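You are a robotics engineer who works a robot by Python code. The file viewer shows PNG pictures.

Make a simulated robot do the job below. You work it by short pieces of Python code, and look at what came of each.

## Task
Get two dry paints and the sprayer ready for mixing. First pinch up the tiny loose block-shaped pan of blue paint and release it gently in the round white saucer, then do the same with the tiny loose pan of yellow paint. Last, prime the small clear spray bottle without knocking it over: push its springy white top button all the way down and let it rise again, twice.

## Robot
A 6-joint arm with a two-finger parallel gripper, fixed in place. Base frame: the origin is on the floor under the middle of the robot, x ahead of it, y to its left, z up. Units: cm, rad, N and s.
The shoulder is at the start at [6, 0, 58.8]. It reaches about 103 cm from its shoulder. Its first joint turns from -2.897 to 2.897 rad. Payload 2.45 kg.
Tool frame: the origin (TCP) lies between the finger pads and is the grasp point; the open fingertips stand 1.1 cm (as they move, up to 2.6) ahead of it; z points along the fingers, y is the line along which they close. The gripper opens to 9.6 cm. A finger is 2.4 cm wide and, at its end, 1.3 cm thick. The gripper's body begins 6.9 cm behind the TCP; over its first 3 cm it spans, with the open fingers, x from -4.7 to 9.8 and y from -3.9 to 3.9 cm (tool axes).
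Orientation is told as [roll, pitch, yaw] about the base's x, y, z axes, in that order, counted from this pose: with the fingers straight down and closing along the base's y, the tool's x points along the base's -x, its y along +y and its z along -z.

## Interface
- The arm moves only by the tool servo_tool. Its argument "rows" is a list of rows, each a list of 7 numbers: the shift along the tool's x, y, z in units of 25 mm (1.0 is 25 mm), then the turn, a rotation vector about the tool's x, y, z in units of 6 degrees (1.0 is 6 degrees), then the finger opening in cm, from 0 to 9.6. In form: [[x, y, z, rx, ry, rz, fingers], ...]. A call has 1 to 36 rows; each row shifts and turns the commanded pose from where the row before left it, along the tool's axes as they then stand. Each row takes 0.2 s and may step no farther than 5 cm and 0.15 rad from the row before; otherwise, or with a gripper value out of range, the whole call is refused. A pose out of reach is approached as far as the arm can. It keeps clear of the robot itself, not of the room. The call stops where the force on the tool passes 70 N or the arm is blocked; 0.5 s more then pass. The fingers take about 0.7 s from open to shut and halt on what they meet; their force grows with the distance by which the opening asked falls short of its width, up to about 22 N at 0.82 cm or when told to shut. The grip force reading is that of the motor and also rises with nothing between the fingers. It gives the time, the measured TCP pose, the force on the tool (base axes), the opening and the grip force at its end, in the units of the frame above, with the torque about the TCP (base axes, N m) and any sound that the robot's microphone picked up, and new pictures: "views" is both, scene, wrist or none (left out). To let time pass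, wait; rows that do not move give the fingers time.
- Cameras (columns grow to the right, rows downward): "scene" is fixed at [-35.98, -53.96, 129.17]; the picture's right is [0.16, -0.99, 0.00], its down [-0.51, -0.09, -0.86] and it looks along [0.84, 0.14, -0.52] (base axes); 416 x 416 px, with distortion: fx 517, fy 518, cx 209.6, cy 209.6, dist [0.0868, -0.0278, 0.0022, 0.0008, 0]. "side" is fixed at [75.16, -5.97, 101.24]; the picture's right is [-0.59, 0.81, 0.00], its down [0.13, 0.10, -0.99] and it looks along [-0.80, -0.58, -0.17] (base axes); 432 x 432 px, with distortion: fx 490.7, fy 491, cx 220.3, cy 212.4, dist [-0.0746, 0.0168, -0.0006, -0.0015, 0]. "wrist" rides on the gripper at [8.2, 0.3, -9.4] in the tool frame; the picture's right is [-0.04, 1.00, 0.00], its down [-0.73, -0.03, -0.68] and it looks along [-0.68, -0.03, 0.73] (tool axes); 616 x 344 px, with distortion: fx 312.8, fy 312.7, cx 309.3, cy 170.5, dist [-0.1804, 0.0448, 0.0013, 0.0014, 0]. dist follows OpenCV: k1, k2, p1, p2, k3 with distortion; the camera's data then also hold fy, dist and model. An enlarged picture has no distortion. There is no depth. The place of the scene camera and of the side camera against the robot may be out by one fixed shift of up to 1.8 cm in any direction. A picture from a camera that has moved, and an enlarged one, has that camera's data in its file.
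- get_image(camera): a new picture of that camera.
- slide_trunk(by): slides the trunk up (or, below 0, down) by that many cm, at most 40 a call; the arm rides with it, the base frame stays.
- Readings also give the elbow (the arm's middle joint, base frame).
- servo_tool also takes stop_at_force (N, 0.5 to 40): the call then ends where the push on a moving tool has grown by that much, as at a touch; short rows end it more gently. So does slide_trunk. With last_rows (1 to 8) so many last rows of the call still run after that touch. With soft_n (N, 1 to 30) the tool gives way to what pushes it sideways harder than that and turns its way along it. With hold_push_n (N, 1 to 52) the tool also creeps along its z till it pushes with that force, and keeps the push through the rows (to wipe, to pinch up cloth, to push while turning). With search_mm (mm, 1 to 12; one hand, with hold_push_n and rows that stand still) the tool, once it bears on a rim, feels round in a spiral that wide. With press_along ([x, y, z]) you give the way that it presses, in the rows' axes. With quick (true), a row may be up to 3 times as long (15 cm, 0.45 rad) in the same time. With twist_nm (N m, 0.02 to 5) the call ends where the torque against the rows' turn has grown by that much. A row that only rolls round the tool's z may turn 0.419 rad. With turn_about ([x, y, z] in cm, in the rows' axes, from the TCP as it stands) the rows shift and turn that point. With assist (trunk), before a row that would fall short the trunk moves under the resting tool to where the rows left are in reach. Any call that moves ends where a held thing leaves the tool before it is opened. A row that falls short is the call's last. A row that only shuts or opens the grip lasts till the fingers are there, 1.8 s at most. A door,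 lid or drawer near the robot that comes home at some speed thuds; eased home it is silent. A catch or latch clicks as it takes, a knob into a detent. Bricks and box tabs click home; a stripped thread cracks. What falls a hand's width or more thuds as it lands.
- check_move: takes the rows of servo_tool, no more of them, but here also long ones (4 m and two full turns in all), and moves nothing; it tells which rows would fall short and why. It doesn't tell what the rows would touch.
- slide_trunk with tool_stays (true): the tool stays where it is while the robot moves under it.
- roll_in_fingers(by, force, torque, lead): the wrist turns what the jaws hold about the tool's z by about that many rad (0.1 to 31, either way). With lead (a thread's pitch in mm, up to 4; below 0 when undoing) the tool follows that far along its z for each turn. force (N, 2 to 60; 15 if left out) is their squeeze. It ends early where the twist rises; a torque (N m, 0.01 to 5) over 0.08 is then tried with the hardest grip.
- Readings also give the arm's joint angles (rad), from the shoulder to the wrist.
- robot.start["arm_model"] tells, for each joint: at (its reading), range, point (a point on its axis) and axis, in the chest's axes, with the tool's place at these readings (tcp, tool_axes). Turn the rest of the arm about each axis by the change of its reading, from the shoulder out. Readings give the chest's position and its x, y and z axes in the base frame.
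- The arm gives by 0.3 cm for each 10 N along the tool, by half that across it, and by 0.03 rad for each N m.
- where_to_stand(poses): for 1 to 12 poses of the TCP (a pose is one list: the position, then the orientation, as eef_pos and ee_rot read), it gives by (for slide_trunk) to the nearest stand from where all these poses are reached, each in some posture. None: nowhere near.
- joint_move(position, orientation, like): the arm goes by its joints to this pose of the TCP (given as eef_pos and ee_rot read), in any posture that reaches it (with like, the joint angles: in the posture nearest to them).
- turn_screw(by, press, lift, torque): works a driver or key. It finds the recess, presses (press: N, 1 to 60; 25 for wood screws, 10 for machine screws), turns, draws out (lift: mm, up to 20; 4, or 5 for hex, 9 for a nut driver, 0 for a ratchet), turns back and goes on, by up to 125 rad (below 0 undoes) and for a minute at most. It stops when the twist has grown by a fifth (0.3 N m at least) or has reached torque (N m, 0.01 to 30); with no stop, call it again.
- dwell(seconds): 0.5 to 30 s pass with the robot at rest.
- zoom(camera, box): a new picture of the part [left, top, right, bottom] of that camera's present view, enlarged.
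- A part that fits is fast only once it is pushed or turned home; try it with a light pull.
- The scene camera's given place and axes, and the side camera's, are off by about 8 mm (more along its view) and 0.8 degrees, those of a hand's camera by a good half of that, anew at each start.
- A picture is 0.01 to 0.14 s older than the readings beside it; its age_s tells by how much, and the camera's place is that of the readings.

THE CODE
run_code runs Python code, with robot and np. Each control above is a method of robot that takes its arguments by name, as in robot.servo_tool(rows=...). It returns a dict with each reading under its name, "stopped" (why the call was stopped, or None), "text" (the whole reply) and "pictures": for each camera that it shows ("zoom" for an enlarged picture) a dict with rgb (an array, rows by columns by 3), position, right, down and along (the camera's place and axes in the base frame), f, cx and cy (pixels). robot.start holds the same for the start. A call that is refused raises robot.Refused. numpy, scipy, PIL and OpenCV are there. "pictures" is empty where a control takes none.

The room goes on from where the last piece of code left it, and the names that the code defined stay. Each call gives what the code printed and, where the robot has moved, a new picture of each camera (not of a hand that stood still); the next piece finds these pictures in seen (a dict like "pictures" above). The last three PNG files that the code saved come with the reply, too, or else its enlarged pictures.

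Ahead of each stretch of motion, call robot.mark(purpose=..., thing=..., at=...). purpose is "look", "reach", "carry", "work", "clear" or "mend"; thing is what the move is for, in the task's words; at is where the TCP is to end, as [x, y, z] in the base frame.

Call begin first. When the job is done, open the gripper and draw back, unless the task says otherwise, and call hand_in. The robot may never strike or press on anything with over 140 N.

Request:
begin()

```text
The code runs in /workdir/runs/start0.
t: 0.0
eef_pos: [21.03, -30.35, 98.13]
ee_rot: [0.0, 0.0, 0.0]
contact_force: [-0.2, 0.4, -0.2]
ft_torque: [-0.01, 0.02, 0.0]
finger_gap: 9.57
finger_force: 0.0
joint angles: [1.114, -0.082, 0.0, 1.222, 0.0, 2.002, -1.114]
elbow: [6.13, -0.58, 100.77]
trunk travel left (down, up): [-12.3, 2.7]
chest position: [-0.0, -0.08, 58.79]
chest axes: [[1.0, -0.0004, 0.0], [0.0004, 1.0, 0.0], [0.0, 0.0, 1.0]]
at 0 s; pictures: scene, wrist, side
```

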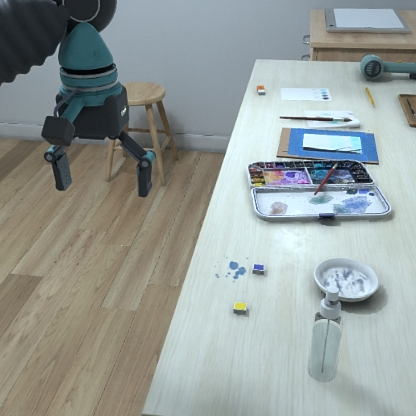

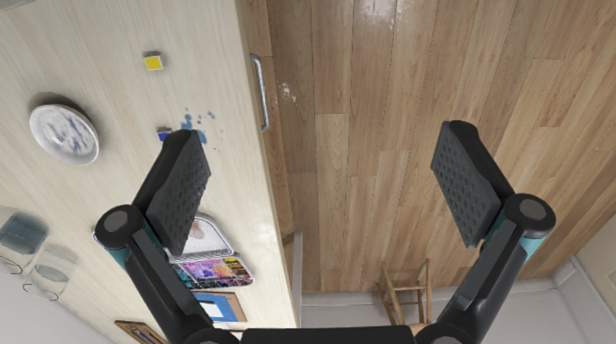

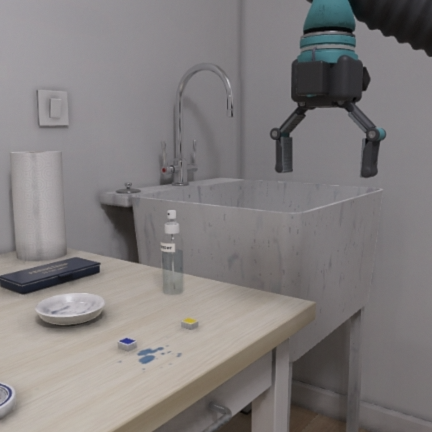

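```python
from PIL import Image
print(robot.start.keys())
print(robot.start['arm_model'])
for k,v in robot.start['pictures'].items():
    print(k,{a:(b if a!='rgb' else b.shape) for a,b in v.items()})
z1=robot.zoom(camera='scene',box=[210,245,290,325])
z2=robot.zoom(camera='side',box=[110,290,210,390])
z3=robot.zoom(camera='wrist',box=[110,40,230,160])
print(z1['text'])
for z in (z1,z2,z3):
    print({a:(b if a!='rgb' else b.shape) for a,b in z['pictures']['zoom'].items()})
```

```text
dict_keys(['stopped', 'text', 't', 'eef_pos', 'ee_rot', 'contact_force', 'ft_torque', 'finger_gap', 'finger_force', 'joint angles', 'elbow', 'trunk travel left (down, up)', 'chest position', 'chest axes', 'pictures', 'arm_model'])
{'at': [1.11404, -0.08273, 0.0, 1.22243, 0.0, 2.00189, -1.11352], 'range': [[-2.86234, 2.86234], [-1.46608, 2.05949], [0.0, 0.0], [0.03491, 2.56563], [-2.86234, 2.86234], [-2.00713, 2.00713], [-3.00197, 3.00197]], 'point': [[6.0, 0.0, -17.49], [6.0, 0.0, 0.01], [5.54, 0.93, 12.44], [6.24, -0.49, 41.8], [10.43, -9.01, 50.57], [20.89, -30.3, 61.49], [20.89, -30.3, 54.49]], 'axis': [[0.0, 0.0, -1.0], [0.8975, 0.4411, 0.0], [0.0, 0.0, 0.0], [0.8975, 0.4411, 0.0], [0.4007, -0.8153, 0.418], [0.8975, 0.4411, -0.0001], [0.0, -0.0001, -1.0]], 'slides': [False, False, False, False, False, False, False], 'tcp': [20.89, -30.3, 39.33], 'tool_axes': [[-1.0, 0.0005, 0.0], [0.0005, 1.0, -0.0001], [0.0, -0.0001, -1.0]]}
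scene {'position': array([-35.98, -53.96, 129.17]), 'right': array([ 0.1648, -0.9863,  0.    ]), 'down': array([-0.5114, -0.0854, -0.8551]), 'along': array([ 0.8434,  0.1409, -0.5185]), 'f': 517.0, 'cx': 209.6, 'cy': 209.6, 'fy': 518.0, 'dist': array([ 0.0868, -0.0278,  0.0022,  0.0008,  0.    ]), 'model': 'radial', 'age_s': 0.041, 'rgb': (416, 416, 3)}
wrist {'position': array([ 12.74, -30.1 , 107.44]), 'right': array([ 4.150e-02,  9.992e-01, -6.000e-04]), 'down': array([ 0.7338, -0.0301,  0.6788]), 'along': array([ 0.6782, -0.0286, -0.7344]), 'f': 312.8, 'cx': 309.3, 'cy': 170.5, 'fy': 312.7, 'dist': array([-0.1804,  0.0448,  0.0013,  0.0014,  0.    ]), 'model': 'radial', 'age_s': 0.032, 'rgb': (344, 616, 3)}
side {'position': array([ 75.16,  -5.97, 101.24]), 'right': array([-0.5884,  0.8086,  0.    ]), 'down': array([ 0.1338,  0.0973, -0.9862]), 'along': array([-0.7974, -0.5803, -0.1654]), 'f': 490.7, 'cx': 220.3, 'cy': 212.4, 'fy': 491.0, 'dist': array([-0.0746,  0.0168, -0.0006, -0.0015,  0.    ]), 'model': 'radial', 'age_s': 0.05, 'rgb': (432, 432, 3)}
5.22 times; it has an f, cx and cy of its own
{'position': array([-35.98, -53.96, 129.17]), 'right': array([ 0.1648, -0.9863,  0.    ]), 'down': array([-0.5114, -0.0854, -0.8551]), 'along': array([ 0.8434,  0.1409, -0.5185]), 'f': 2698.0, 'cx': -2.2, 'cy': -182.8, 'age_s': 0.041, 'rgb': (416, 416, 3)}
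{'position': array([ 75.16,  -5.97, 101.24]), 'right': array([-0.5884,  0.8086,  0.    ]), 'down': array([ 0.1338,  0.0973, -0.9862]), 'along': array([-0.7974, -0.5803, -0.1654]), 'f': 2075.3, 'cx': 473.6, 'cy': -328.9, 'age_s': 0.05, 'rgb': (432, 432, 3)}
{'position': array([ 12.74, -30.1 , 107.44]), 'right': array([ 4.150e-02,  9.992e-01, -6.000e-04]), 'down': array([ 0.7338, -0.0301,  0.6788]), 'along': array([ 0.6782, -0.0286, -0.7344]), 'f': 793.5, 'cx': 695.0, 'cy': 373.5, 'age_s': 0.032, 'rgb': (346, 616, 3)}
at 0 s; pictures: 002_zoom.png, 003_zoom.png, 004_zoom.png
```

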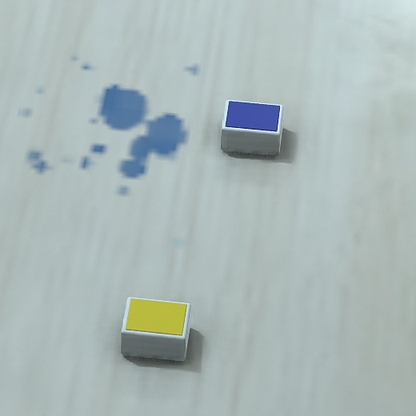

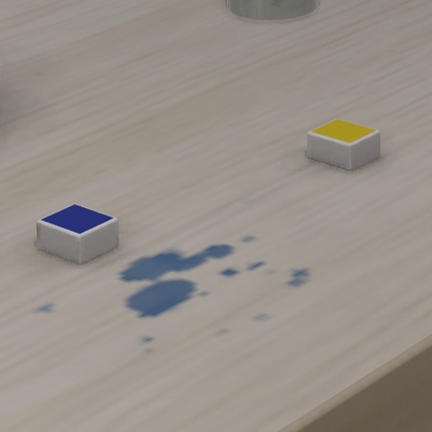

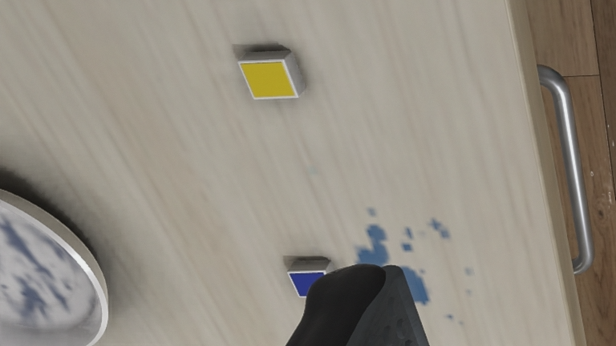

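```python
import cv2
def ray(c,u,v):
    if 'dist' in c and c.get('dist') is not None:
        K=np.array([[c['f'],0,c['cx']],[0,c.get('fy',c['f']),c['cy']],[0,0,1]])
        p=cv2.undistortPointsIter(np.array([[[u,v]]],float),K,np.array(c['dist'],float),None,None,(3,100,1e-9))[0,0]
    else:
        p=[(u-c['cx'])/c['f'],(v-c['cy'])/c['f']]
    d=p[0]*np.array(c['right'])+p[1]*np.array(c['down'])+np.array(c['along'])
    return np.array(c['position'],float),d/np.linalg.norm(d)
def tri(*rs):
    A=np.zeros((3,3));b=np.zeros(3)
    for o,d in rs:
        M=np.eye(3)-np.outer(d,d);A+=M;b+=M@o
    p=np.linalg.solve(A,b)
    return p,[round(float(np.linalg.norm(np.cross(p-o,d))),2) for o,d in rs]
def onz(r,z):
    o,d=r;return o+d*(z-o[2])/d[2]
def proj(c,p):
    q=np.array(p,float)-c['position'];x=q@c['right'];y=q@c['down'];z=q@c['along']
    x/=z;y/=z
    if c.get('dist') is not None:
        k1,k2,p1,p2,k3=c['dist'];r2=x*x+y*y;s=1+k1*r2+k2*r2**2+k3*r2**3
        x,y=x*s+2*p1*x*y+p2*(r2+2*x*x),y*s+p1*(r2+2*y*y)+2*p2*x*y
    return np.array([c['f']*x+c['cx'],c.get('fy',c['f'])*y+c['cy']])
np.set_printoptions(precision=3,suppress=True)
Z1,Z2,Z3=[z['pictures']['zoom'] for z in (z1,z2,z3)]
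print('yellow',tri(ray(Z1,157,317),ray(Z2,343,131),ray(Z3,267,79)), tri(ray(Z1,157,317),ray(Z2,343,131)))
print('blue',tri(ray(Z1,253,116),ray(Z2,77,218)),tri(ray(Z1,253,116),ray(Z2,77,218),ray(Z3,312,284)))
z4=robot.zoom(camera='scene',box=[270,250,410,390])
z5=robot.zoom(camera='side',box=[125,203,225,303])
z6=robot.zoom(camera='side',box=[25,265,115,355])
Z4,Z5,Z6=[z['pictures']['zoom'] for z in (z4,z5,z6)]
```

```text
yellow (array([ 25.046, -48.322,  74.848]), [0.28, 0.42, 0.36]) (array([ 24.707, -48.38 ,  74.781]), [0.27, 0.27])
blue (array([ 34.766, -50.393,  74.864]), [0.27, 0.27]) (array([ 35.188, -50.243,  75.006]), [0.38, 0.45, 0.47])
at 0 s; pictures: 005_zoom.png, 006_zoom.png, 007_zoom.png
```

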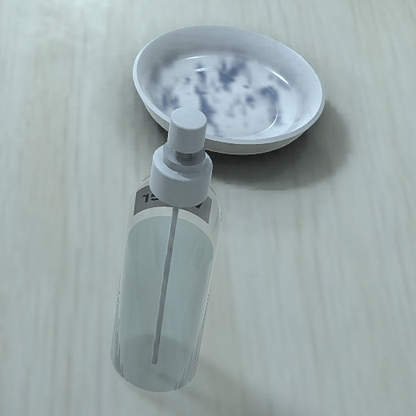

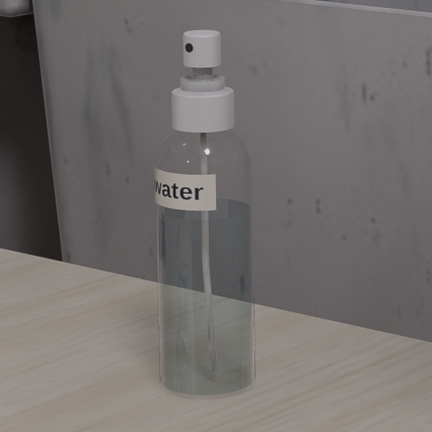

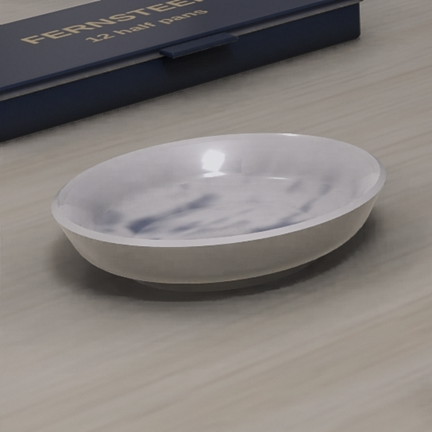

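```python
print('btn top',tri(ray(Z4,188,117),ray(Z5,202,33)))
print('btl bottom',tri(ray(Z4,153,360),ray(Z5,207,383)))
print('saucer rim c',tri(ray(Z4,229,85),ray(Z6,219,189)))
# pan corners
for n,cs in dict(yellow=[(127,296),(191,300),(188,336),(122,331)],blue=[(225,99),(283,102),(282,132),(222,129)]).items():
    P=np.array([onz(ray(Z1,*c),74.85) for c in cs]);print(n,P,[np.linalg.norm(P[i]-P[i-1]) for i in range(4)])
for n,cs in dict(yellow=[(339,118),(381,131),(350,145),(305,134)],blue=[(75,203),(119,218),(80,235),(35,221)]).items():
    P=np.array([onz(ray(Z2,*c),74.85) for c in cs]);print(n,P,[np.linalg.norm(P[i]-P[i-1]) for i in range(4)])
P=np.array([onz(ray(Z3,*c),74.85) for c in [(238,61),(283,59),(298,97),(254,99)]]);print(P,[np.linalg.norm(P[i]-P[i-1]) for i in range(4)])
z7=robot.zoom(camera='scene',box=[35,80,165,210])
z8=robot.zoom(camera='side',box=[260,60,390,190])
z9=robot.zoom(camera='wrist',box=[0,0,200,180])
Z7,Z8,Z9=[z['pictures']['zoom'] for z in (z7,z8,z9)]
```

```text
btn top (array([ 14.609, -60.382,  88.132]), [0.29, 0.29])
btl bottom (array([ 14.674, -60.466,  73.939]), [0.34, 0.34])
saucer rim c (array([ 32.716, -64.624,  76.02 ]), [0.28, 0.28])
yellow [[ 25.657 -47.597  74.85 ]
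 [ 25.796 -49.512  74.85 ]
 [ 24.206 -49.589  74.85 ]
 [ 24.1   -47.643  74.85 ]] [np.float64(1.5574490924390392), np.float64(1.9198173273673926), np.float64(1.5913298009432222), np.float64(1.9492164064531363)]
blue [[ 35.861 -49.588  74.85 ]
 [ 36.014 -51.495  74.85 ]
 [ 34.402 -51.584  74.85 ]
 [ 34.238 -49.642  74.85 ]] [np.float64(1.6239159758429518), np.float64(1.9133764865450091), np.float64(1.6145980992430633), np.float64(1.9489733735500532)]
yellow [[ 24.135 -48.708  74.85 ]
 [ 24.195 -46.854  74.85 ]
 [ 25.718 -46.929  74.85 ]
 [ 25.872 -48.721  74.85 ]] [np.float64(1.737532390369894), np.float64(1.85530338801337), np.float64(1.5247390825025013), np.float64(1.7982088384008184)]
blue [[ 34.133 -50.82   74.85 ]
 [ 34.107 -48.961  74.85 ]
 [ 35.612 -49.036  74.85 ]
 [ 35.729 -50.832  74.85 ]] [np.float64(1.5956025735066413), np.float64(1.8593312487094569), np.float64(1.507259483137657), np.float64(1.8001544553781328)]
[[ 24.629 -49.374  74.85 ]
 [ 24.625 -47.497  74.85 ]
 [ 26.229 -47.493  74.85 ]
 [ 26.238 -49.391  74.85 ]] [np.float64(1.6089998857674939), np.float64(1.876963606037981), np.float64(1.6041294601584746), np.float64(1.8975549736166284)]
at 0 s; pictures: 008_zoom.png, 009_zoom.png, 010_zoom.png
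```

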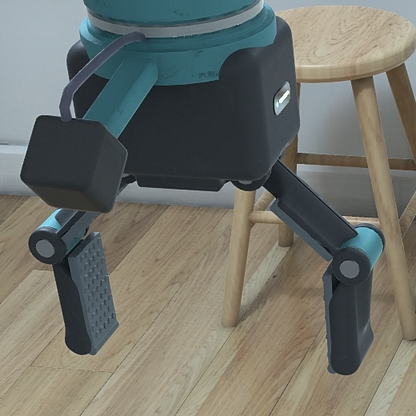

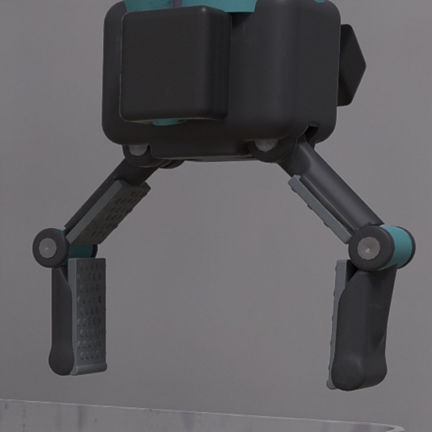

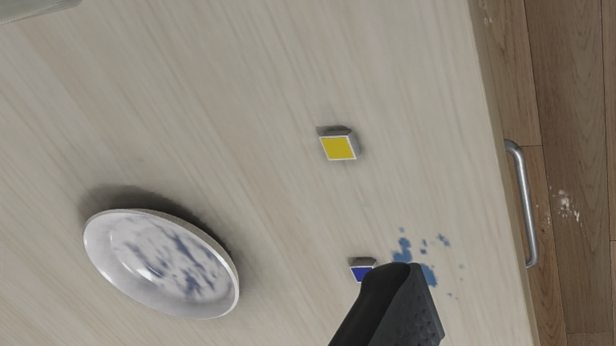

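```python
from scipy.spatial.transform import Rotation as Ro
from scipy.optimize import least_squares
am=robot.start['arm_model']
R0=np.diag([-1.,1,-1])
def Rof(rpy): return Ro.from_euler('xyz',rpy).as_matrix()@R0
def rpyof(R): return Ro.from_matrix(R@R0.T).as_euler('xyz')
def fk(q,chest=np.array([0,-0.08,58.79])):
    T=np.eye(4);pts=[]
    for i in range(7):
        a=np.array(am['axis'][i],float);p=np.array(am['point'][i],float)
        pts.append(T[:3,:3]@p+T[:3,3]+chest)
        if np.linalg.norm(a)>0:
            R=Ro.from_rotvec(a/np.linalg.norm(a)*(q[i]-am['at'][i])).as_matrix()
            M=np.eye(4);M[:3,:3]=R;M[:3,3]=p-R@p;T=T@M
    return T[:3,:3]@am['tcp']+T[:3,3]+chest,T[:3,:3]@np.array(am['tool_axes']).T,np.array(pts)
idx=[0,1,3,4,5,6]
lo=np.array(am['range'])[idx,0];hi=np.array(am['range'])[idx,1]
def ik(p,R,q0=None,chest=np.array([0,-0.08,58.79])):
    q0=np.array(am['at'] if q0 is None else q0,float)
    def f(x):
        q=q0.copy();q[idx]=x;pp,RR,_=fk(q,chest)
        return np.r_[pp-p,30*Ro.from_matrix(RR@R.T).as_rotvec()]
    s=least_squares(f,np.clip(q0[idx],lo+1e-4,hi-1e-4),bounds=(lo,hi));q=q0.copy();q[idx]=s.x
    return q,np.linalg.norm(s.fun)
def Rt(tilt,yaw=90):
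    return Ro.from_euler('x',-tilt,degrees=True).as_matrix()@Ro.from_euler('z',yaw,degrees=True).as_matrix()@R0
print(Rt(20))
for n,p in dict(blue=[35,-50.3,76.7],bluehi=[35,-50.3,84],yel=[25,-48.3,76.7],sau=[32.7,-64,77.5],sauhi=[32.7,-64,82],btn=[14.6,-59,90.5],btnhi=[14.6,-59,94]).items():
    for t in (0,10,15,20,25,30,40,50,60,90):
        if n.startswith('btn') and t<20 or (not n.startswith('btn') and t>30): continue
        q,e=ik(np.array(p,float),Rt(t));print(n,t,q,round(e,2),fk(q)[2][3])
S0=robot.start['pictures']
for uv in [(315,303),(200,388),(140,420)]: print('edge',onz(ray(S0['side'],*uv),73.9))
for uv in [(142,413),(256,60)]: print('edge',onz(ray(S0['scene'],*uv),73.9))
for uv in [(100,272),(22,293),(42,260)]: print('tin/roll',onz(ray(S0['side'],*uv),73.9))
```

```text
[[-0.    -1.     0.   ]
 [-0.94   0.    -0.342]
 [ 0.342 -0.    -0.94 ]]
blue 0 [ 1.047  0.39   0.     1.205  0.     1.547 -2.618] 0.0 [ 15.754 -16.971  95.763]
blue 10 [ 1.012  0.3    0.     1.345 -0.094  1.349 -2.569] 0.0 [ 14.536 -13.73   97.368]
blue 15 [ 0.993  0.258  0.     1.414 -0.149  1.252 -2.532] 0.0 [ 13.914 -12.22   98.001]
blue 20 [ 0.974  0.22   0.     1.481 -0.212  1.157 -2.487] 0.0 [ 13.293 -10.805  98.53 ]
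blue 25 [ 0.954  0.184  0.     1.547 -0.284  1.064 -2.429] 0.0 [12.686 -9.5   98.966]
blue 30 [ 0.933  0.152  0.     1.612 -0.368  0.976 -2.359] 0.0 [12.104 -8.319 99.316]
bluehi 0 [ 1.047  0.432  0.     0.947  0.     1.763 -2.618] 0.0 [ 16.531 -18.316  94.9  ]
bluehi 10 [ 1.012  0.326  0.     1.116 -0.092  1.551 -2.588] 0.0 [ 15.078 -14.596  96.926]
bluehi 15 [ 0.993  0.278  0.     1.196 -0.143  1.448 -2.562] 0.0 [ 14.337 -12.869  97.705]
bluehi 20 [ 0.974  0.233  0.     1.273 -0.199  1.347 -2.528] 0.0 [ 13.593 -11.245  98.352]
bluehi 25 [ 0.954  0.191  0.     1.348 -0.261  1.249 -2.486] 0.0 [12.854 -9.737 98.881]
bluehi 30 [ 0.933  0.153  0.     1.421 -0.331  1.154 -2.433] 0.0 [12.13  -8.354 99.305]
yel 0 [ 1.195  0.226  0.     1.438  0.     1.478 -2.766] 0.0 [ 10.846 -12.378  98.448]
yel 10 [ 1.166  0.138  0.     1.561 -0.071  1.283 -2.722] 0.0 [ 9.806 -8.968 99.46 ]
yel 15 [ 1.15   0.096  0.     1.623 -0.114  1.185 -2.691] 0.0 [ 9.252 -7.352 99.827]
yel 20 [ 1.133  0.056  0.     1.685 -0.164  1.087 -2.651] 0.0 [  8.684  -5.822 100.11 ]
yel 25 [ 1.116  0.019  0.     1.747 -0.224  0.99  -2.6  ] 0.0 [  8.109  -4.394 100.317]
yel 30 [ 1.098 -0.015  0.     1.808 -0.296  0.895 -2.536] 0.0 [  7.537  -3.087 100.457]
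sau 0 [ 1.175  0.942  0.     0.2    0.     2.    -2.746] 0.02 [ 19.875 -33.296  80.034]
sau 10 [ 1.153  0.652  0.     0.765 -0.071  1.566 -2.729] 0.0 [ 17.539 -26.041  89.453]
sau 15 [ 1.141  0.58   0.     0.899 -0.109  1.424 -2.708] 0.0 [ 16.903 -23.839  91.409]
sau 20 [ 1.128  0.519  0.     1.016 -0.153  1.292 -2.68 ] 0.0 [ 16.326 -21.87   92.936]
sau 25 [ 1.116  0.466  0.     1.12  -0.203  1.167 -2.643] 0.0 [ 15.793 -20.091  94.161]
sau 30 [ 1.103  0.42   0.     1.215 -0.264  1.046 -2.595] 0.0 [ 15.3   -18.486  95.152]
sauhi 0 [ 1.175  0.883  0.     0.215  0.     2.007 -2.746] 2.04 [ 19.367 -32.08   82.124]
sauhi 10 [ 1.153  0.745  0.     0.469 -0.072  1.767 -2.743] 0.0 [ 18.651 -28.543  86.666]
sauhi 15 [ 1.141  0.632  0.     0.688 -0.108  1.582 -2.726] 0.0 [ 17.598 -25.354  89.999]
sauhi 20 [ 1.128  0.553  0.     0.84  -0.148  1.432 -2.702] 0.0 [ 16.815 -22.902  92.1  ]
sauhi 25 [ 1.116  0.489  0.     0.966 -0.194  1.295 -2.671] 0.0 [ 16.136 -20.79   93.658]
sauhi 30 [ 1.103  0.434  0.     1.077 -0.248  1.167 -2.63 ] 0.0 [ 15.521 -18.923  94.869]
btn 20 [ 1.405  0.298  0.     1.007 -0.057  1.492 -2.981] 0.0 [  8.651 -15.905  97.391]
btn 25 [ 1.399  0.238  0.     1.113 -0.074  1.361 -2.97 ] 0.0 [  8.341 -13.572  98.286]
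btn 30 [ 1.393  0.183  0.     1.21  -0.094  1.233 -2.956] 0.0 [  8.036 -11.409  98.977]
btn 40 [ 1.381  0.088  0.     1.389 -0.147  0.98  -2.913] 0.0 [ 7.443 -7.579 99.89 ]
btn 50 [ 1.369  0.011  0.     1.55  -0.232  0.732 -2.836] 0.0 [  6.894  -4.444 100.355]
btn 60 [ 1.358 -0.047  0.     1.695 -0.4    0.49  -2.677] 0.0 [  6.433  -2.084 100.543]
btn 90 [ 1.341 -0.084  0.     2.023 -2.566  0.431 -0.533] 0.0 [  6.109  -0.55  100.591]
btnhi 20 [ 1.405  0.352  0.     0.828 -0.057  1.617 -2.988] 0.0 [  8.987 -17.911  96.481]
btnhi 25 [ 1.399  0.28   0.     0.956 -0.073  1.475 -2.979] 0.0 [  8.624 -15.197  97.675]
btnhi 30 [ 1.393  0.217  0.     1.069 -0.091  1.34  -2.966] 0.0 [  8.278 -12.751  98.561]
btnhi 40 [ 1.381  0.111  0.     1.268 -0.138  1.078 -2.929] 0.0 [ 7.619 -8.491 99.707]
btnhi 50 [ 1.369  0.025  0.     1.442 -0.211  0.823 -2.866] 0.0 [  7.01   -5.011 100.289]
btnhi 60 [ 1.358 -0.041  0.     1.597 -0.344  0.575 -2.742] 0.0 [  6.487  -2.334 100.53 ]
btnhi 90 [ 1.341 -0.103  0.     1.949 -2.431  0.357 -0.678] 0.0 [  5.933   0.204 100.593]
edge [  5.592 -37.75   73.9  ]
edge [ 37.187 -36.301  73.9  ]
edge [ 45.337 -37.197  73.9  ]
edge [  4.679 -38.656  73.9  ]
edge [167.494 -38.259  73.9  ]
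tin/roll [ 14.293 -79.408  73.9  ]
tin/roll [ 30.819 -80.219  73.9  ]
tin/roll [ 15.827 -96.462  73.9  ]
at 0 s; pictures: none, as the robot has not moved
```

```python
RG=Rt(12,-90)
print(RG,rpyof(RG))
for n,p in dict(blue=[35,-49.8,76.8],bluehi=[35,-48.3,84],yel=[25,-47.8,76.8],sau=[32.7,-65.5,77.5],sauhi=[32.7,-65,82],btn=[14.6,-60,90.5],btnhi=[14.6,-59.5,94]).items():
    q,e=ik(np.array(p,float),RG,[1.1,0.3,0,1.2,0,1.4,0.4]);print(n,q,round(e,2),fk(q)[2][3])
last=robot.start
def pose(r=None):
    r=last if r is None else r
    return np.array(r['eef_pos'],float),Rof(r['ee_rot'])
def torows(p,R,seq):
    rows=[]
    for pn,Rn,g in seq:
        d=R.T@(pn-p)/2.5;w=Ro.from_matrix(R.T@Rn).as_rotvec(degrees=True)/6
        rows.append([float(x) for x in (*d,*w,g)]);p,R=pn,Rn
    return rows
def ease(t): return t*t*(3-2*t)
def bez(P,s):
    P=[np.array(x,float) for x in P]
    while len(P)>1: P=[(1-s)*a+s*b for a,b in zip(P,P[1:])]
    return P[0]
def path(P,Ra,Rb,ga,gb,n):
    w=Ro.from_matrix(Rb@Ra.T).as_rotvec()
    return [(bez(P,ease(i/n)),Ro.from_rotvec(w*ease(i/n)).as_matrix()@Ra,ga+(gb-ga)*ease(i/n)) for i in range(1,n+1)]
def show(r): print(r['text'])
p,R=pose()
tip=np.array([35.2,-50.3,74.35])
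hover=tip-RG[:,2]*(2.55+4.5)
rows=torows(p,R,path([p,hover-RG[:,2]*9,hover],R,RG,9.6,3.6,18))
print(hover);print(robot.check_move(rows=rows)['text'])
```

```text
[[-0.     1.     0.   ]
 [ 0.978  0.    -0.208]
 [-0.208 -0.    -0.978]] [ 0.    -0.209 -1.571]
blue [ 1.     0.272  0.     1.385 -0.117  1.309  0.592] 0.0 [ 14.123 -12.717  97.8  ]
bluehi [ 0.984  0.259  0.     1.215 -0.116  1.493  0.586] 0.0 [ 14.047 -12.184  97.985]
yel [ 1.156  0.11   0.     1.597 -0.089  1.244  0.436] 0.0 [ 9.435 -7.877 99.716]
sau [ 1.157  0.68   0.     0.718 -0.084  1.551  0.407] 0.0 [ 17.766 -26.881  88.632]
sauhi [ 1.154  0.757  0.     0.45  -0.085  1.741  0.394] 0.0 [ 18.743 -28.868  86.288]
btn [ 1.417  0.448  0.     0.754 -0.032  1.733  0.146] 0.0 [  9.319 -21.434  94.573]
btnhi [ 1.415  0.529  0.     0.508 -0.034  1.897  0.141] 0.0 [  9.79  -24.243  92.69 ]
[ 35.2   -48.834  81.246]
every row is in reach
at 0 s; pictures: scene, wrist, side
```

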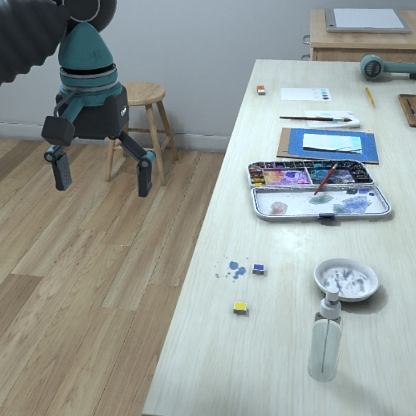

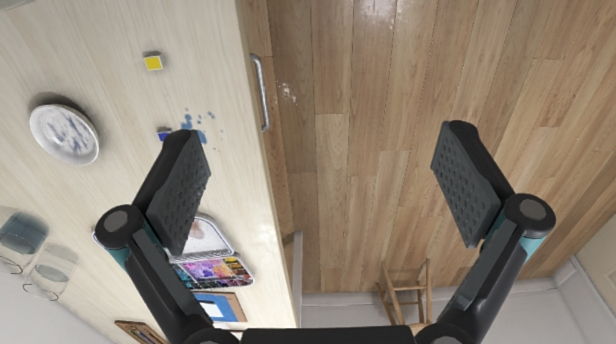

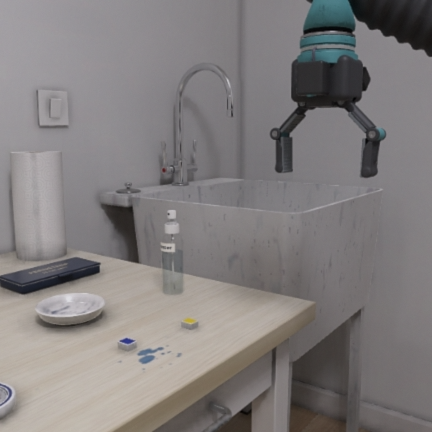

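```python
ZA=robot.zoom(camera='wrist',box=[80,115,230,265])['pictures']['zoom']
ZB=robot.zoom(camera='wrist',box=[415,110,565,260])['pictures']['zoom']
RG=Rt(15,-90)
p,R=pose()
hover=tip-RG[:,2]*(2.55+4.5)
rows=torows(p,R,path([p,hover-RG[:,2]*9,hover],R,RG,9.6,3.6,18))
robot.mark(purpose='reach',thing='pan of blue paint',at=[float(x) for x in tip-RG[:,2]*2.55])
last=robot.servo_tool(rows=rows);show(last);print(hover,rpyof(RG))
H1=last
```

```text
t: 4.0
eef_pos: [35.1, -48.42, 81.15]
ee_rot: [-0.001, -0.261, -1.574]
contact_force: [1.4, -0.4, 0.3]
ft_torque: [0.0, -0.01, -0.02]
finger_gap: 3.69
finger_force: 0.1
joint angles: [0.972, 0.227, 0.0, 1.342, -0.15, 1.358, 0.616]
elbow: [13.65, -11.03, 98.27]
joints allow a turn about the tool's z of: [2.269, -3.491]
trunk travel left (down, up): [-12.3, 2.7]
chest position: [-0.0, -0.08, 58.79]
chest axes: [[1.0, 0.0, 0.0], [0.0, 1.0, 0.0001], [0.0, -0.0001, 1.0]]
[ 35.2   -48.475  81.16 ] [-0.    -0.262 -1.571]
at 4 s; pictures: scene, wrist, side, 013_zoom.png, 014_zoom.png
```

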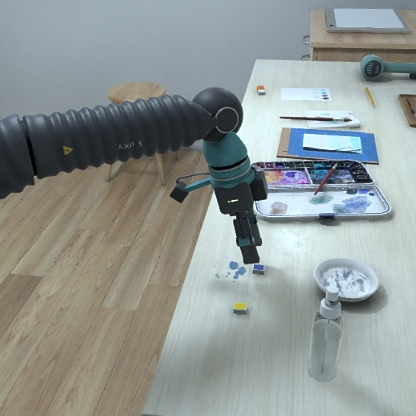

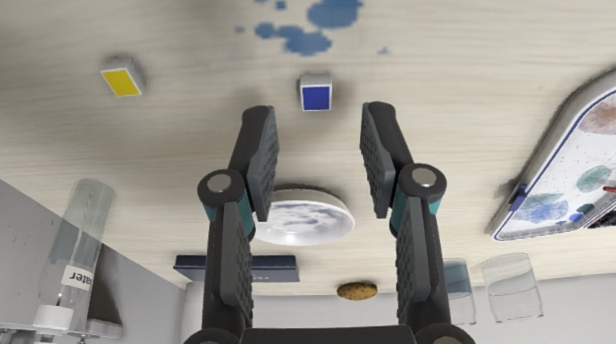

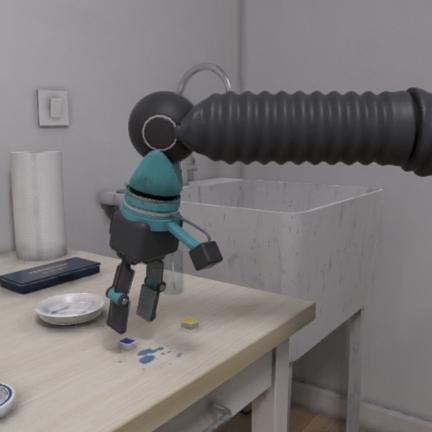

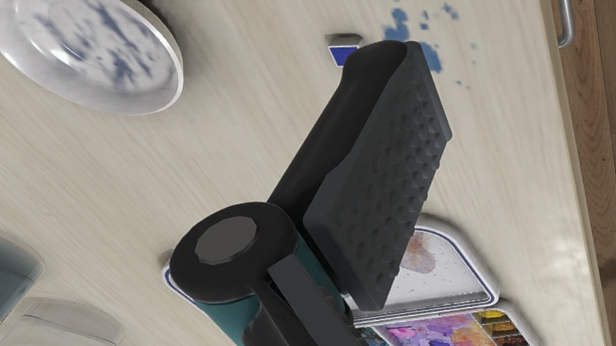

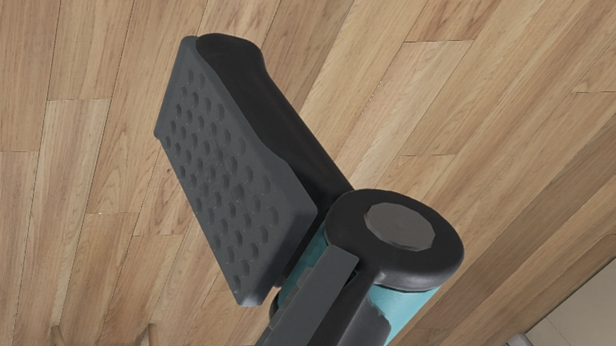

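```python
S1=dict(seen)
def zm(cam,box): return robot.zoom(camera=cam,box=box)['pictures']['zoom']
Y1=zm('scene',[210,205,290,285])
Y2=zm('side',[92,272,182,362])
Y3=zm('wrist',[190,60,450,230])
```

```text
at 4 s; pictures: 017_zoom.png, 018_zoom.png, 019_zoom.png
```

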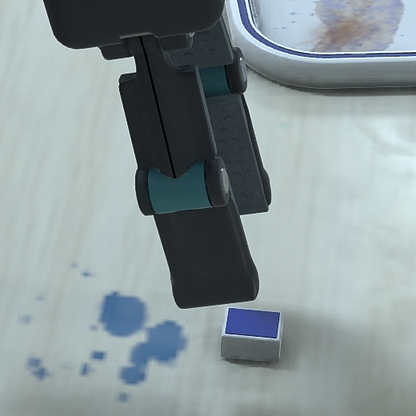

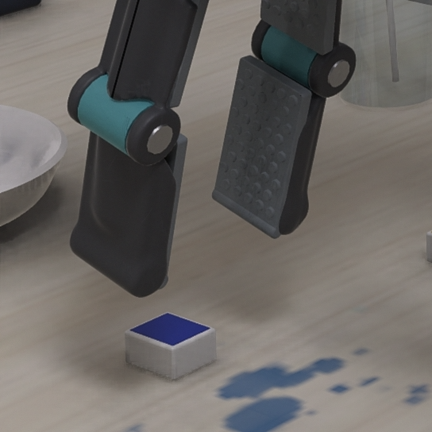

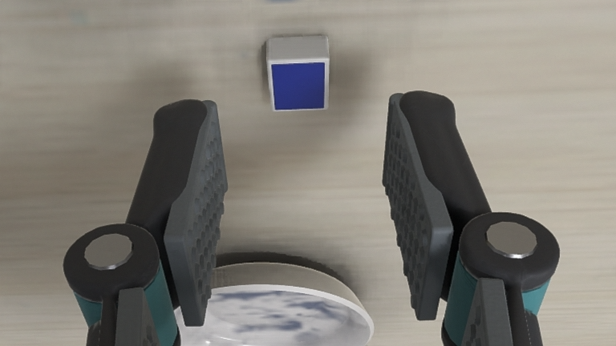

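```python
Y4=zm('wrist',[230,20,400,120])
Y5=zm('wrist',[70,45,180,110])
Y6=zm('wrist',[230,175,380,260])
```

```text
at 4 s; pictures: 020_zoom.png, 021_zoom.png, 022_zoom.png
```

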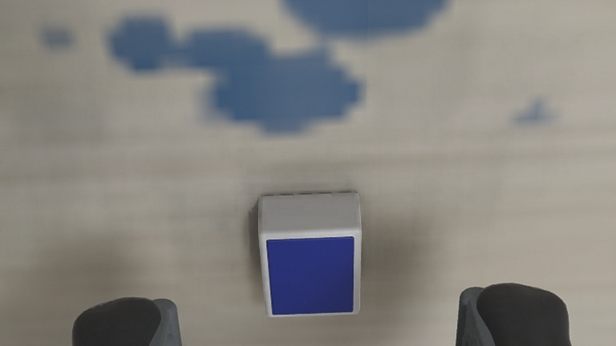

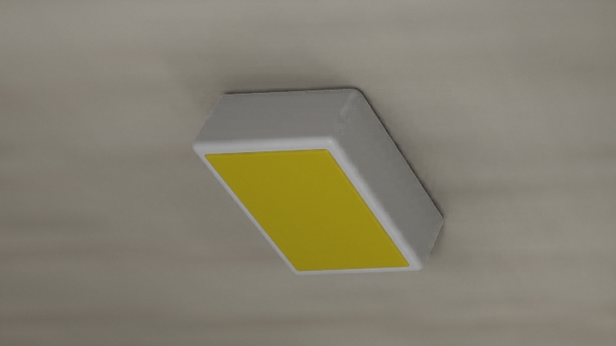

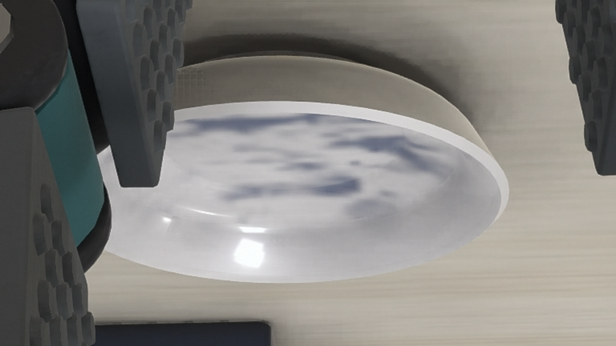

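```python
def quad(c,col):
    im=c['rgb'].astype(int);r,g,b=im[...,0],im[...,1],im[...,2]
    m=((b-g>45)&(b-r>45)&(g-r<22)) if col=='b' else ((r-b>60)&(g-b>60))
    m=cv2.morphologyEx(m.astype(np.uint8),cv2.MORPH_OPEN,np.ones((2,2),np.uint8),anchor=(0,0)) if False else m.astype(np.uint8)
    cs,_=cv2.findContours(m,cv2.RETR_EXTERNAL,cv2.CHAIN_APPROX_NONE);k=max(cs,key=cv2.contourArea)
    q=cv2.approxPolyDP(cv2.convexHull(k),0.04*cv2.arcLength(k,True),True)[:,0].astype(float)
    assert len(q)==4,q
    P=k[:,0].astype(float);L=[];cen=q.mean(0)
    for i in range(4):
        a,b_=q[i],q[(i+1)%4];d=(b_-a)/np.linalg.norm(b_-a);n=np.array([-d[1],d[0]]);t=(P-a)@d/np.linalg.norm(b_-a)
        Q=P[(abs((P-a)@n)<3)&(t>.12)&(t<.88)];m0=Q.mean(0);n=np.linalg.svd(Q-m0)[2][1]
        if n@(m0-cen)<0:n=-n
        L.append((n,n@m0+0.45))
    return np.array([np.linalg.solve([L[i-1][0],L[i][0]],[L[i-1][1],L[i][1]]) for i in range(4)])
obs=[] # (camname, cam, reading, fn(params)->point, uv, sigma)
r0=robot.start
names=dict(bx=35.2,by=-50.3,byaw=0,yx=25,yy=-48.3,yyaw=0,zt=74.9,ha=.7,hb=.85,pa=1.4,pb=1.2,pc0=-3.5,pc1=-2.2,w=1.1,L=4.6,tx=14.6,ty=-60.4,tz=88.1,ztab=73.9)
def panpt(k,sx,sy):
    def f(v):
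        c,s=np.cos(v[k+'yaw']),np.sin(v[k+'yaw']);a,b=sx*v['ha'],sy*v['hb']
        return np.array([v[k+'x']+c*a-s*b,v[k+'y']+s*a+c*b,v['zt']])
    return f
def addpan(cn,c,r,k):
    q=quad(c,k);P=np.array([onz(ray(c,*u),74.9) for u in q]);D=np.sign(P-P.mean(0))
    for u,d in zip(q,D): obs.append((cn,c,r,panpt(k,d[0],d[1]),u,1.5,'pan'+k))
for cn,c,r,k in [('scene',Z1,r0,'b'),('scene',Z1,r0,'y'),('side',Z2,r0,'b'),('side',Z2,r0,'y'),('wrist',Z3,r0,'y'),('wrist',Y4,H1,'b'),('wrist',Y5,H1,'y')]: addpan(cn,c,r,k)
def pin(r,i,sx,sy):
    p,R=pose(r);return lambda v:p+R@np.array([sx*v['pa'],sy*(r['finger_gap']/2+v['pb']),v['pc%d'%i]])
def pad(r,i,sx,sy):
    p,R=pose(r);return lambda v:p+R@np.array([sx*v['w'],sy*(r['finger_gap']/2),v['pc%d'%i]+v['L']])
for cn,c,r,i,sx,sy,uv in [('wrist',ZA,r0,0,1,-1,(226,240)),('wrist',ZB,r0,0,1,1,(398,227)),('scene',Z7,r0,0,1,1,(45,249)),('scene',Z7,r0,0,1,-1,(350,269)),('side',Z8,r0,0,-1,-1,(47,248)),('side',Z8,r0,0,-1,1,(369,250)),
   ('wrist',Y3,H1,1,1,-1,(108,250)),('wrist',Y3,H1,1,1,1,(511,238)),('side',Y2,H1,1,1,1,(160,139)),('side',Y2,H1,1,1,-1,(339,73)),('scene',Y1,H1,1,-1,-1,(225,181)),('scene',Y1,H1,1,-1,1,(243,72))]:
    obs.append((cn,c,r,pin(r,i,sx,sy),np.array(uv,float),2,'pin'))
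for cn,c,r,i,sx,sy,uv in [('side',Z8,r0,0,-1,-1,(77,375)),('side',Z8,r0,0,1,-1,(107,371)),('wrist',ZA,r0,0,1,-1,(418,42)),('wrist',ZA,r0,0,-1,-1,(453,138)),('wrist',ZB,r0,0,1,1,(184,37)),('wrist',ZB,r0,0,-1,1,(154,135)),
   ('wrist',Y3,H1,1,1,-1,(215,101)),('wrist',Y3,H1,1,-1,-1,(228,188)),('wrist',Y3,H1,1,1,1,(390,94)),('wrist',Y3,H1,1,-1,1,(383,182)),('side',Y2,H1,1,-1,-1,(212,196)),('side',Y2,H1,1,1,-1,(275,238)),('scene',Y1,H1,1,-1,1,(268,211))]:
    obs.append((cn,c,r,pad(r,i,sx,sy),np.array(uv,float),3,'pad'))
btn=lambda v:np.array([v['tx'],v['ty'],v['tz']])
obs+= [('scene',Z4,r0,btn,np.array([188,117.]),2,'btn'),('side',Z5,r0,btn,np.array([202,33.]),2,'btn')]
def fix(cn,c,r,X):
    d=X[{'scene':0,'side':6,'wrist':12}[cn]:][:6];t,w=d[:3],d[3:]
    if cn=='wrist': R=pose(r)[1];t,w=R@t,R@w
    M=Ro.from_rotvec(w).as_matrix();o=dict(c)
    o['position']=c['position']+t
    for k in('right','down','along'):o[k]=M@c[k]
    return o
extra=[lambda v:(v['pc0']+v['L']-1.1)/0.05,lambda v:(v['zt']-v['ztab']-1)/0.5]
def solve(verbose=True):
    global X,V
    ks=list(names)
    def f(X):
        v=dict(zip(ks,X[18:]));res=[(proj(fix(cn,c,r,X),fn(v))-uv)/s for cn,c,r,fn,uv,s,_ in obs]
        pr=X[:18]/np.r_[[.9]*3,[.012]*3,[.9]*3,[.012]*3,[.35]*3,[.007]*3]
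        return np.r_[np.concatenate(res),pr,[e(v) for e in extra]]
    s=least_squares(f,np.r_[np.zeros(18),[names[k] for k in ks]],loss='soft_l1',x_scale='jac');X=s.x;V=dict(zip(ks,X[18:]))
    sd=np.sqrt(np.diag(np.linalg.pinv(s.jac.T@s.jac)))
    print(X[:18].reshape(3,6));print({k:(round(float(V[k]),3),round(float(e),3)) for k,e in zip(ks,sd[18:])})
    if verbose:
        for cn,c,r,fn,uv,s_,n in obs: print(cn,n,proj(fix(cn,c,r,X),fn(V))-uv)
solve()
```

```text
[[ 1.205  0.196  0.552  0.007  0.004 -0.   ]
 [-0.06   0.111  0.673 -0.004  0.002  0.005]
 [-0.246 -0.427  0.464 -0.    -0.     0.001]]
{'bx': (35.099, 0.026), 'by': (-50.042, 0.039), 'byaw': (-0.001, 0.013), 'yx': (25.114, 0.043), 'yy': (-48.069, 0.036), 'yyaw': (0.003, 0.009), 'zt': (75.865, 0.07), 'ha': (0.675, 0.008), 'hb': (0.826, 0.008), 'pa': (1.318, 0.035), 'pb': (1.321, 0.032), 'pc0': (-3.539, 0.066), 'pc1': (-2.045, 0.074), 'w': (1.228, 0.027), 'L': (4.634, 0.044), 'tx': (15.171, 0.168), 'ty': (-60.022, 0.115), 'tz': (89.079, 0.105), 'ztab': (74.865, 0.505)}
scene panb [0.19  0.349]
scene panb [-0.136  0.272]
scene panb [-0.617  0.015]
scene panb [ 0.091 -0.107]
scene pany [ 0.274 -0.356]
scene pany [ 0.391 -0.298]
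scene pany [0.338 0.079]
scene pany [-0.075 -0.091]
side panb [-0.889  0.093]
side panb [ 0.004 -0.324]
side panb [ 1.062 -0.059]
side panb [-0.163  0.4  ]
side pany [-1.2   -0.324]
side pany [0.678 0.198]
side pany [-0.344 -0.128]
side pany [0.401 0.109]
wrist pany [-0.152 -0.318]
wrist pany [0.367 0.333]
wrist pany [-0.155  0.124]
wrist pany [-0.207  0.042]
wrist panb [-0.354 -0.276]
wrist panb [2.79  1.777]
wrist panb [-0.799  0.029]
wrist panb [-0.107 -0.42 ]
wrist pany [ 0.868 -0.017]
wrist pany [-0.534  0.358]
wrist pany [-0.93  -0.521]
wrist pany [ 0.214 -0.455]
wrist pin [12.312  0.132]
wrist pin [ 4.783 -0.63 ]
scene pin [ 0.376 -0.828]
scene pin [-0.571  0.137]
side pin [0.243 1.344]
side pin [-0.448 -0.477]
wrist pin [-3.415  0.057]
wrist pin [-4.799  0.585]
side pin [0.378 0.181]
side pin [0.875 0.16 ]
scene pin [-1.131  1.294]
scene pin [ 0.165 -1.228]
side pad [ 0.088 -0.807]
side pad [ 1.097 -1.025]
wrist pad [9.272 0.676]
wrist pad [ 6.903 -0.975]
wrist pad [0.354 1.325]
wrist pad [0.457 0.248]
wrist pad [-1.743 -1.328]
wrist pad [-2.666  0.151]
wrist pad [-5.282 -0.305]
wrist pad [-5.694  1.431]
side pad [-1.156 -0.264]
side pad [-0.95  -0.384]
scene pad [0.112 1.617]
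scene btn [-0.005  0.006]
side btn [-0.006 -0.005]
at 4 s; pictures: none, as the robot has not moved
```

```python
for r,c in((r0,ZA),(H1,Y3)):
    p,R=pose(r);print(R.T@(c['position']-p),R.T@c['along'],R.T@c['right'])
for i in (0,1):
    for a in 'xyz': names['o%d%s'%(i,a)]=0.; extra.append(lambda v,k='o%d%s'%(i,a):v[k]/0.07)
obs0=list(obs);obs=[]
for cn,c,r,fn,uv,s,n in obs0:
    if n in('pin','pad'):
        i=0 if r is r0 else 1
        fn=(lambda v,fn=fn,i=i:fn(v)+np.array([v['o%d%s'%(i,a)] for a in 'xyz']))
    obs.append((cn,c,r,fn,uv,s,n))
names.update(s1x=38,s1y=-48,s2x=33,s2y=-46)
s1=lambda v:np.array([v['s1x'],v['s1y'],v['ztab']]);s2=lambda v:np.array([v['s2x'],v['s2y'],v['ztab']])
for cn,c,r,fn,uv in [('scene',Z1,r0,s1,(192,69)),('side',Z2,r0,s1,(44,308)),('wrist',Y4,H1,s1,(535,114)),('scene',Z1,r0,s2,(123,190)),('side',Z2,r0,s2,(248,239)),('wrist',Y4,H1,s2,(57,37)),('wrist',Z3,r0,s2,(371,212))]:
    obs.append((cn,c,r,fn,np.array(uv,float),2,'stain'))
solve()
def F(cn,c,r=None): return fix(cn,c,r,X)
rim=[(F('scene',Z4),[(133,72),(205,25),(325,98),(252,145),(160,38),(290,50),(165,120)]),
     (F('side',Z6),[(51,208),(386,175),(260,133),(150,144),(180,247),(300,230)]),
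     (F('wrist',Y6,H1),[(509,190),(290,100),(280,283),(430,122),(420,263)]),
     (F('wrist',Z9,r0),[(83,237),(240,292),(120,208),(208,319)])]
def fr(x): return [np.linalg.norm(onz(ray(c,*u),x[2])[:2]-x[:2])-x[3] for c,us in rim for u in us]
s=least_squares(fr,[33,-64.4,77,5]);print('rim',s.x,s.fun);RIM=s.x
for z in (75.2,75.4,75.6):
    print(z,[round(float(np.linalg.norm(onz(ray(c,*u),z)[:2]-RIM[:2])),2) for c,u in [(F('scene',Z4),(197,57)),(F('scene',Z4),(276,122)),(F('side',Z6),(212,175)),(F('side',Z6),(280,179)),(F('wrist',Y6,H1),(246,228))]])
```

```text
[ 8.29  0.25 -9.31] [-0.678 -0.029  0.734] [-0.042  0.999  0.001]
[ 8.218  0.388 -9.306] [-0.677 -0.026  0.735] [-0.038  0.999 -0.   ]
[[ 1.357  0.201  0.473  0.007  0.005 -0.001]
 [-0.042 -0.071  0.626 -0.003  0.003  0.004]
 [-0.3   -0.398  0.543  0.001 -0.001  0.003]]
{'bx': (35.094, 0.058), 'by': (-50.079, 0.056), 'byaw': (-0.002, 0.013), 'yx': (25.138, 0.049), 'yy': (-48.097, 0.041), 'yyaw': (0.001, 0.009), 'zt': (75.851, 0.105), 'ha': (0.673, 0.008), 'hb': (0.824, 0.008), 'pa': (1.322, 0.032), 'pb': (1.307, 0.029), 'pc0': (-3.514, 0.065), 'pc1': (-2.017, 0.128), 'w': (1.223, 0.026), 'L': (4.611, 0.042), 'tx': (15.211, 0.173), 'ty': (-60.029, 0.113), 'tz': (89.048, 0.128), 'ztab': (74.996, 0.113), 'o0x': (-0.015, 0.053), 'o0y': (-0.11, 0.062), 'o0z': (0.007, 0.07), 'o1x': (0.062, 0.063), 'o1y': (-0.016, 0.048), 'o1z': (0.004, 0.069), 's1x': (38.445, 0.075), 's1y': (-47.832, 0.069), 's2x': (31.762, 0.059), 's2y': (-46.303, 0.056)}
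scene panb [0.246 0.495]
scene panb [-0.108  0.396]
scene panb [-0.577  0.157]
scene panb [0.16  0.058]
scene pany [ 0.213 -0.312]
scene pany [ 0.281 -0.22 ]
scene pany [0.166 0.165]
scene pany [-0.197 -0.04 ]
side panb [-0.673 -0.213]
side panb [ 0.18  -0.587]
side panb [ 1.236 -0.295]
side panb [0.053 0.12 ]
side pany [-1.237 -0.162]
side pany [0.66  0.404]
side pany [-0.422  0.138]
side pany [0.302 0.33 ]
wrist pany [-0.275 -0.259]
wrist pany [0.247 0.356]
wrist pany [-0.191  0.121]
wrist pany [-0.241  0.076]
wrist panb [-0.099 -0.352]
wrist panb [3.215 1.75 ]
wrist panb [-0.511  0.063]
wrist panb [-0.012 -0.416]
wrist pany [0.77  0.013]
wrist pany [-0.575  0.421]
wrist pany [-0.853 -0.469]
wrist pany [ 0.238 -0.442]
wrist pin [0.535 0.352]
wrist pin [ 0.855 -0.682]
scene pin [ 0.502 -0.542]
scene pin [-0.081  0.281]
side pin [0.688 0.965]
side pin [-0.487 -0.481]
wrist pin [-0.257  0.035]
wrist pin [-0.427  0.37 ]
side pin [0.154 0.762]
side pin [0.179 0.971]
scene pin [-1.227  0.017]
scene pin [-0.11  -2.194]
side pad [ 0.2   -1.749]
side pad [ 1.01  -1.863]
wrist pad [1.45  0.548]
wrist pad [ 0.374 -0.87 ]
wrist pad [-3.028  0.609]
wrist pad [-2.428  0.036]
wrist pad [ 0.718 -1.239]
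wrist pad [-0.259  0.294]
wrist pad [-1.744 -0.427]
wrist pad [-2.373  1.449]
side pad [-1.926 -0.162]
side pad [-1.817 -0.296]
scene pad [-0.466  0.035]
scene btn [ 0.014 -0.015]
side btn [0.015 0.012]
scene stain [0.833 0.229]
side stain [ 0.629 -0.018]
wrist stain [ 0.262 -0.099]
scene stain [-0.099  0.21 ]
side stain [-0.237 -0.38 ]
wrist stain [0.043 0.127]
wrist stain [ 0.798 -0.227]
rim [ 33.071 -64.074  77.141   5.037] [-0.05   0.005 -0.085 -0.003 -0.197 -0.217 -0.047 -0.005 -0.078  0.002
  0.28   0.136  0.1   -0.007  0.044  0.158  0.06   0.029 -0.182  0.082
  0.027 -0.053]
75.2 [4.66, 2.75, 6.8, 5.96, 6.47]
75.4 [4.42, 2.77, 6.21, 5.41, 5.96]
75.6 [4.18, 2.8, 5.63, 4.86, 5.44]
at 4 s; pictures: none, as the robot has not moved
```

```python
Y7=zm('scene',[308,243,384,319])
def warp(c,z,cen,half=5.5,n=330):
    g=np.linspace(-half,half,n);xx,yy=np.meshgrid(cen[0]+g,cen[1]-g)
    Q=np.stack([xx,yy,np.zeros_like(xx)+z],-1)-c['position']
    u=c['f']*(Q@c['right'])/(Q@c['along'])+c['cx'];v=c['f']*(Q@c['down'])/(Q@c['along'])+c['cy']
    return cv2.remap(np.ascontiguousarray(c['rgb']),u.astype(np.float32),v.astype(np.float32),cv2.INTER_LINEAR)
cs=[F('scene',Y7),F('wrist',Z9,r0),F('wrist',Y6,H1),F('side',Z6)]
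g=np.linspace(-5.5,5.5,330);xx,yy=np.meshgrid(g,-g);rr=np.hypot(xx,yy)
for nm,m in dict(c=rr<1.3,mid=(rr>1.3)&(rr<2.3),out=(rr>2.3)&(rr<3.0)).items():
    out=[]
    for z in np.arange(75.2,76.7,0.05):
        W=[warp(c,z,RIM).astype(float)[...,0] for c in cs];W=[(cv2.GaussianBlur(w,(0,0),2)-cv2.GaussianBlur(w,(0,0),14))[m] for w in W]
        out.append([z,np.corrcoef(W[0],W[1])[0,1],np.corrcoef(W[0],W[2])[0,1],np.corrcoef(W[1],W[2])[0,1]])
    out=np.array(out);print(nm,[(round(out[out[:,k].argmax(),0],2),round(out[:,k].max(),2)) for k in(1,2,3)])
W=[warp(c,75.9,RIM) for c in cs]
Image.fromarray(np.vstack([np.hstack(W[:2]),np.hstack(W[2:])])).save('w.png')
```

```text
c [(np.float64(75.6), np.float64(0.98)), (np.float64(75.65), np.float64(0.99)), (np.float64(75.65), np.float64(0.98))]
mid [(np.float64(75.6), np.float64(0.87)), (np.float64(75.65), np.float64(0.72)), (np.float64(75.7), np.float64(0.81))]
out [(np.float64(75.65), np.float64(0.8)), (np.float64(75.7), np.float64(0.4)), (np.float64(75.8), np.float64(0.39))]
at 4 s; pictures: w.png
```

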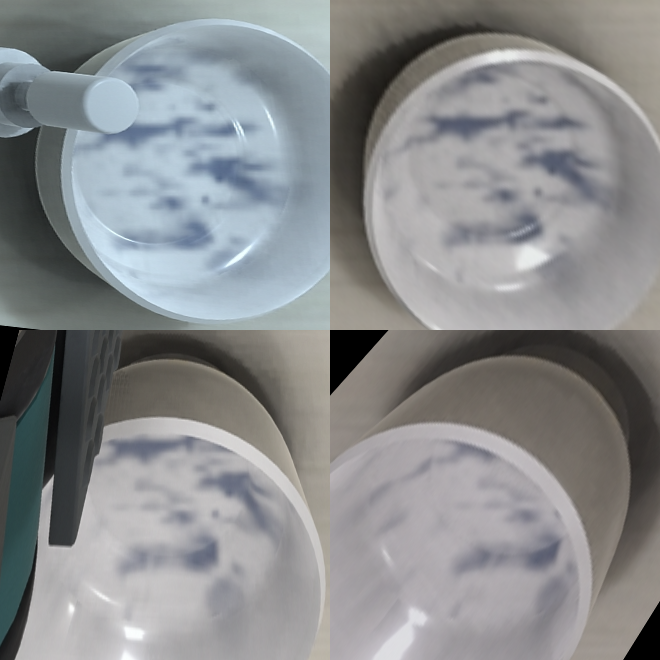

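```python
ZT=RG[:,2]
gb=np.array([35.08,-50.12,75.47])-2.6*ZT
p,R=pose()
rows=torows(p,R,path([p,gb],R,RG,3.6,3.0,9))
robot.mark(purpose='reach',thing='pan of blue paint',at=gb.tolist())
last=robot.servo_tool(rows=rows,stop_at_force=4);show(last);print(gb)
G1=last
A1=zm('scene',[225,225,295,295]);A2=zm('side',[88,295,168,375]);A3=zm('wrist',[220,70,420,190])
```

```text
t: 6.3
eef_pos: [35.06, -49.53, 78.04]
ee_rot: [-0.001, -0.26, -1.565]
contact_force: [0.0, 0.7, 0.4]
ft_torque: [0.02, -0.01, -0.02]
finger_gap: 3.08
finger_force: 0.1
joint angles: [0.984, 0.246, 0.0, 1.398, -0.148, 1.283, 0.607]
elbow: [13.6, -12.02, 98.29]
joints allow a turn about the tool's z of: [2.269, -3.491]
trunk travel left (down, up): [-12.3, 2.7]
chest position: [-0.0, -0.08, 58.79]
chest axes: [[1.0, 0.0, 0.0], [0.0, 1.0, 0.0001], [0.0, -0.0001, 1.0]]
[ 35.08  -49.447  77.981]
at 6 s; pictures: scene, wrist, side, 025_zoom.png, 026_zoom.png, 027_zoom.png
```

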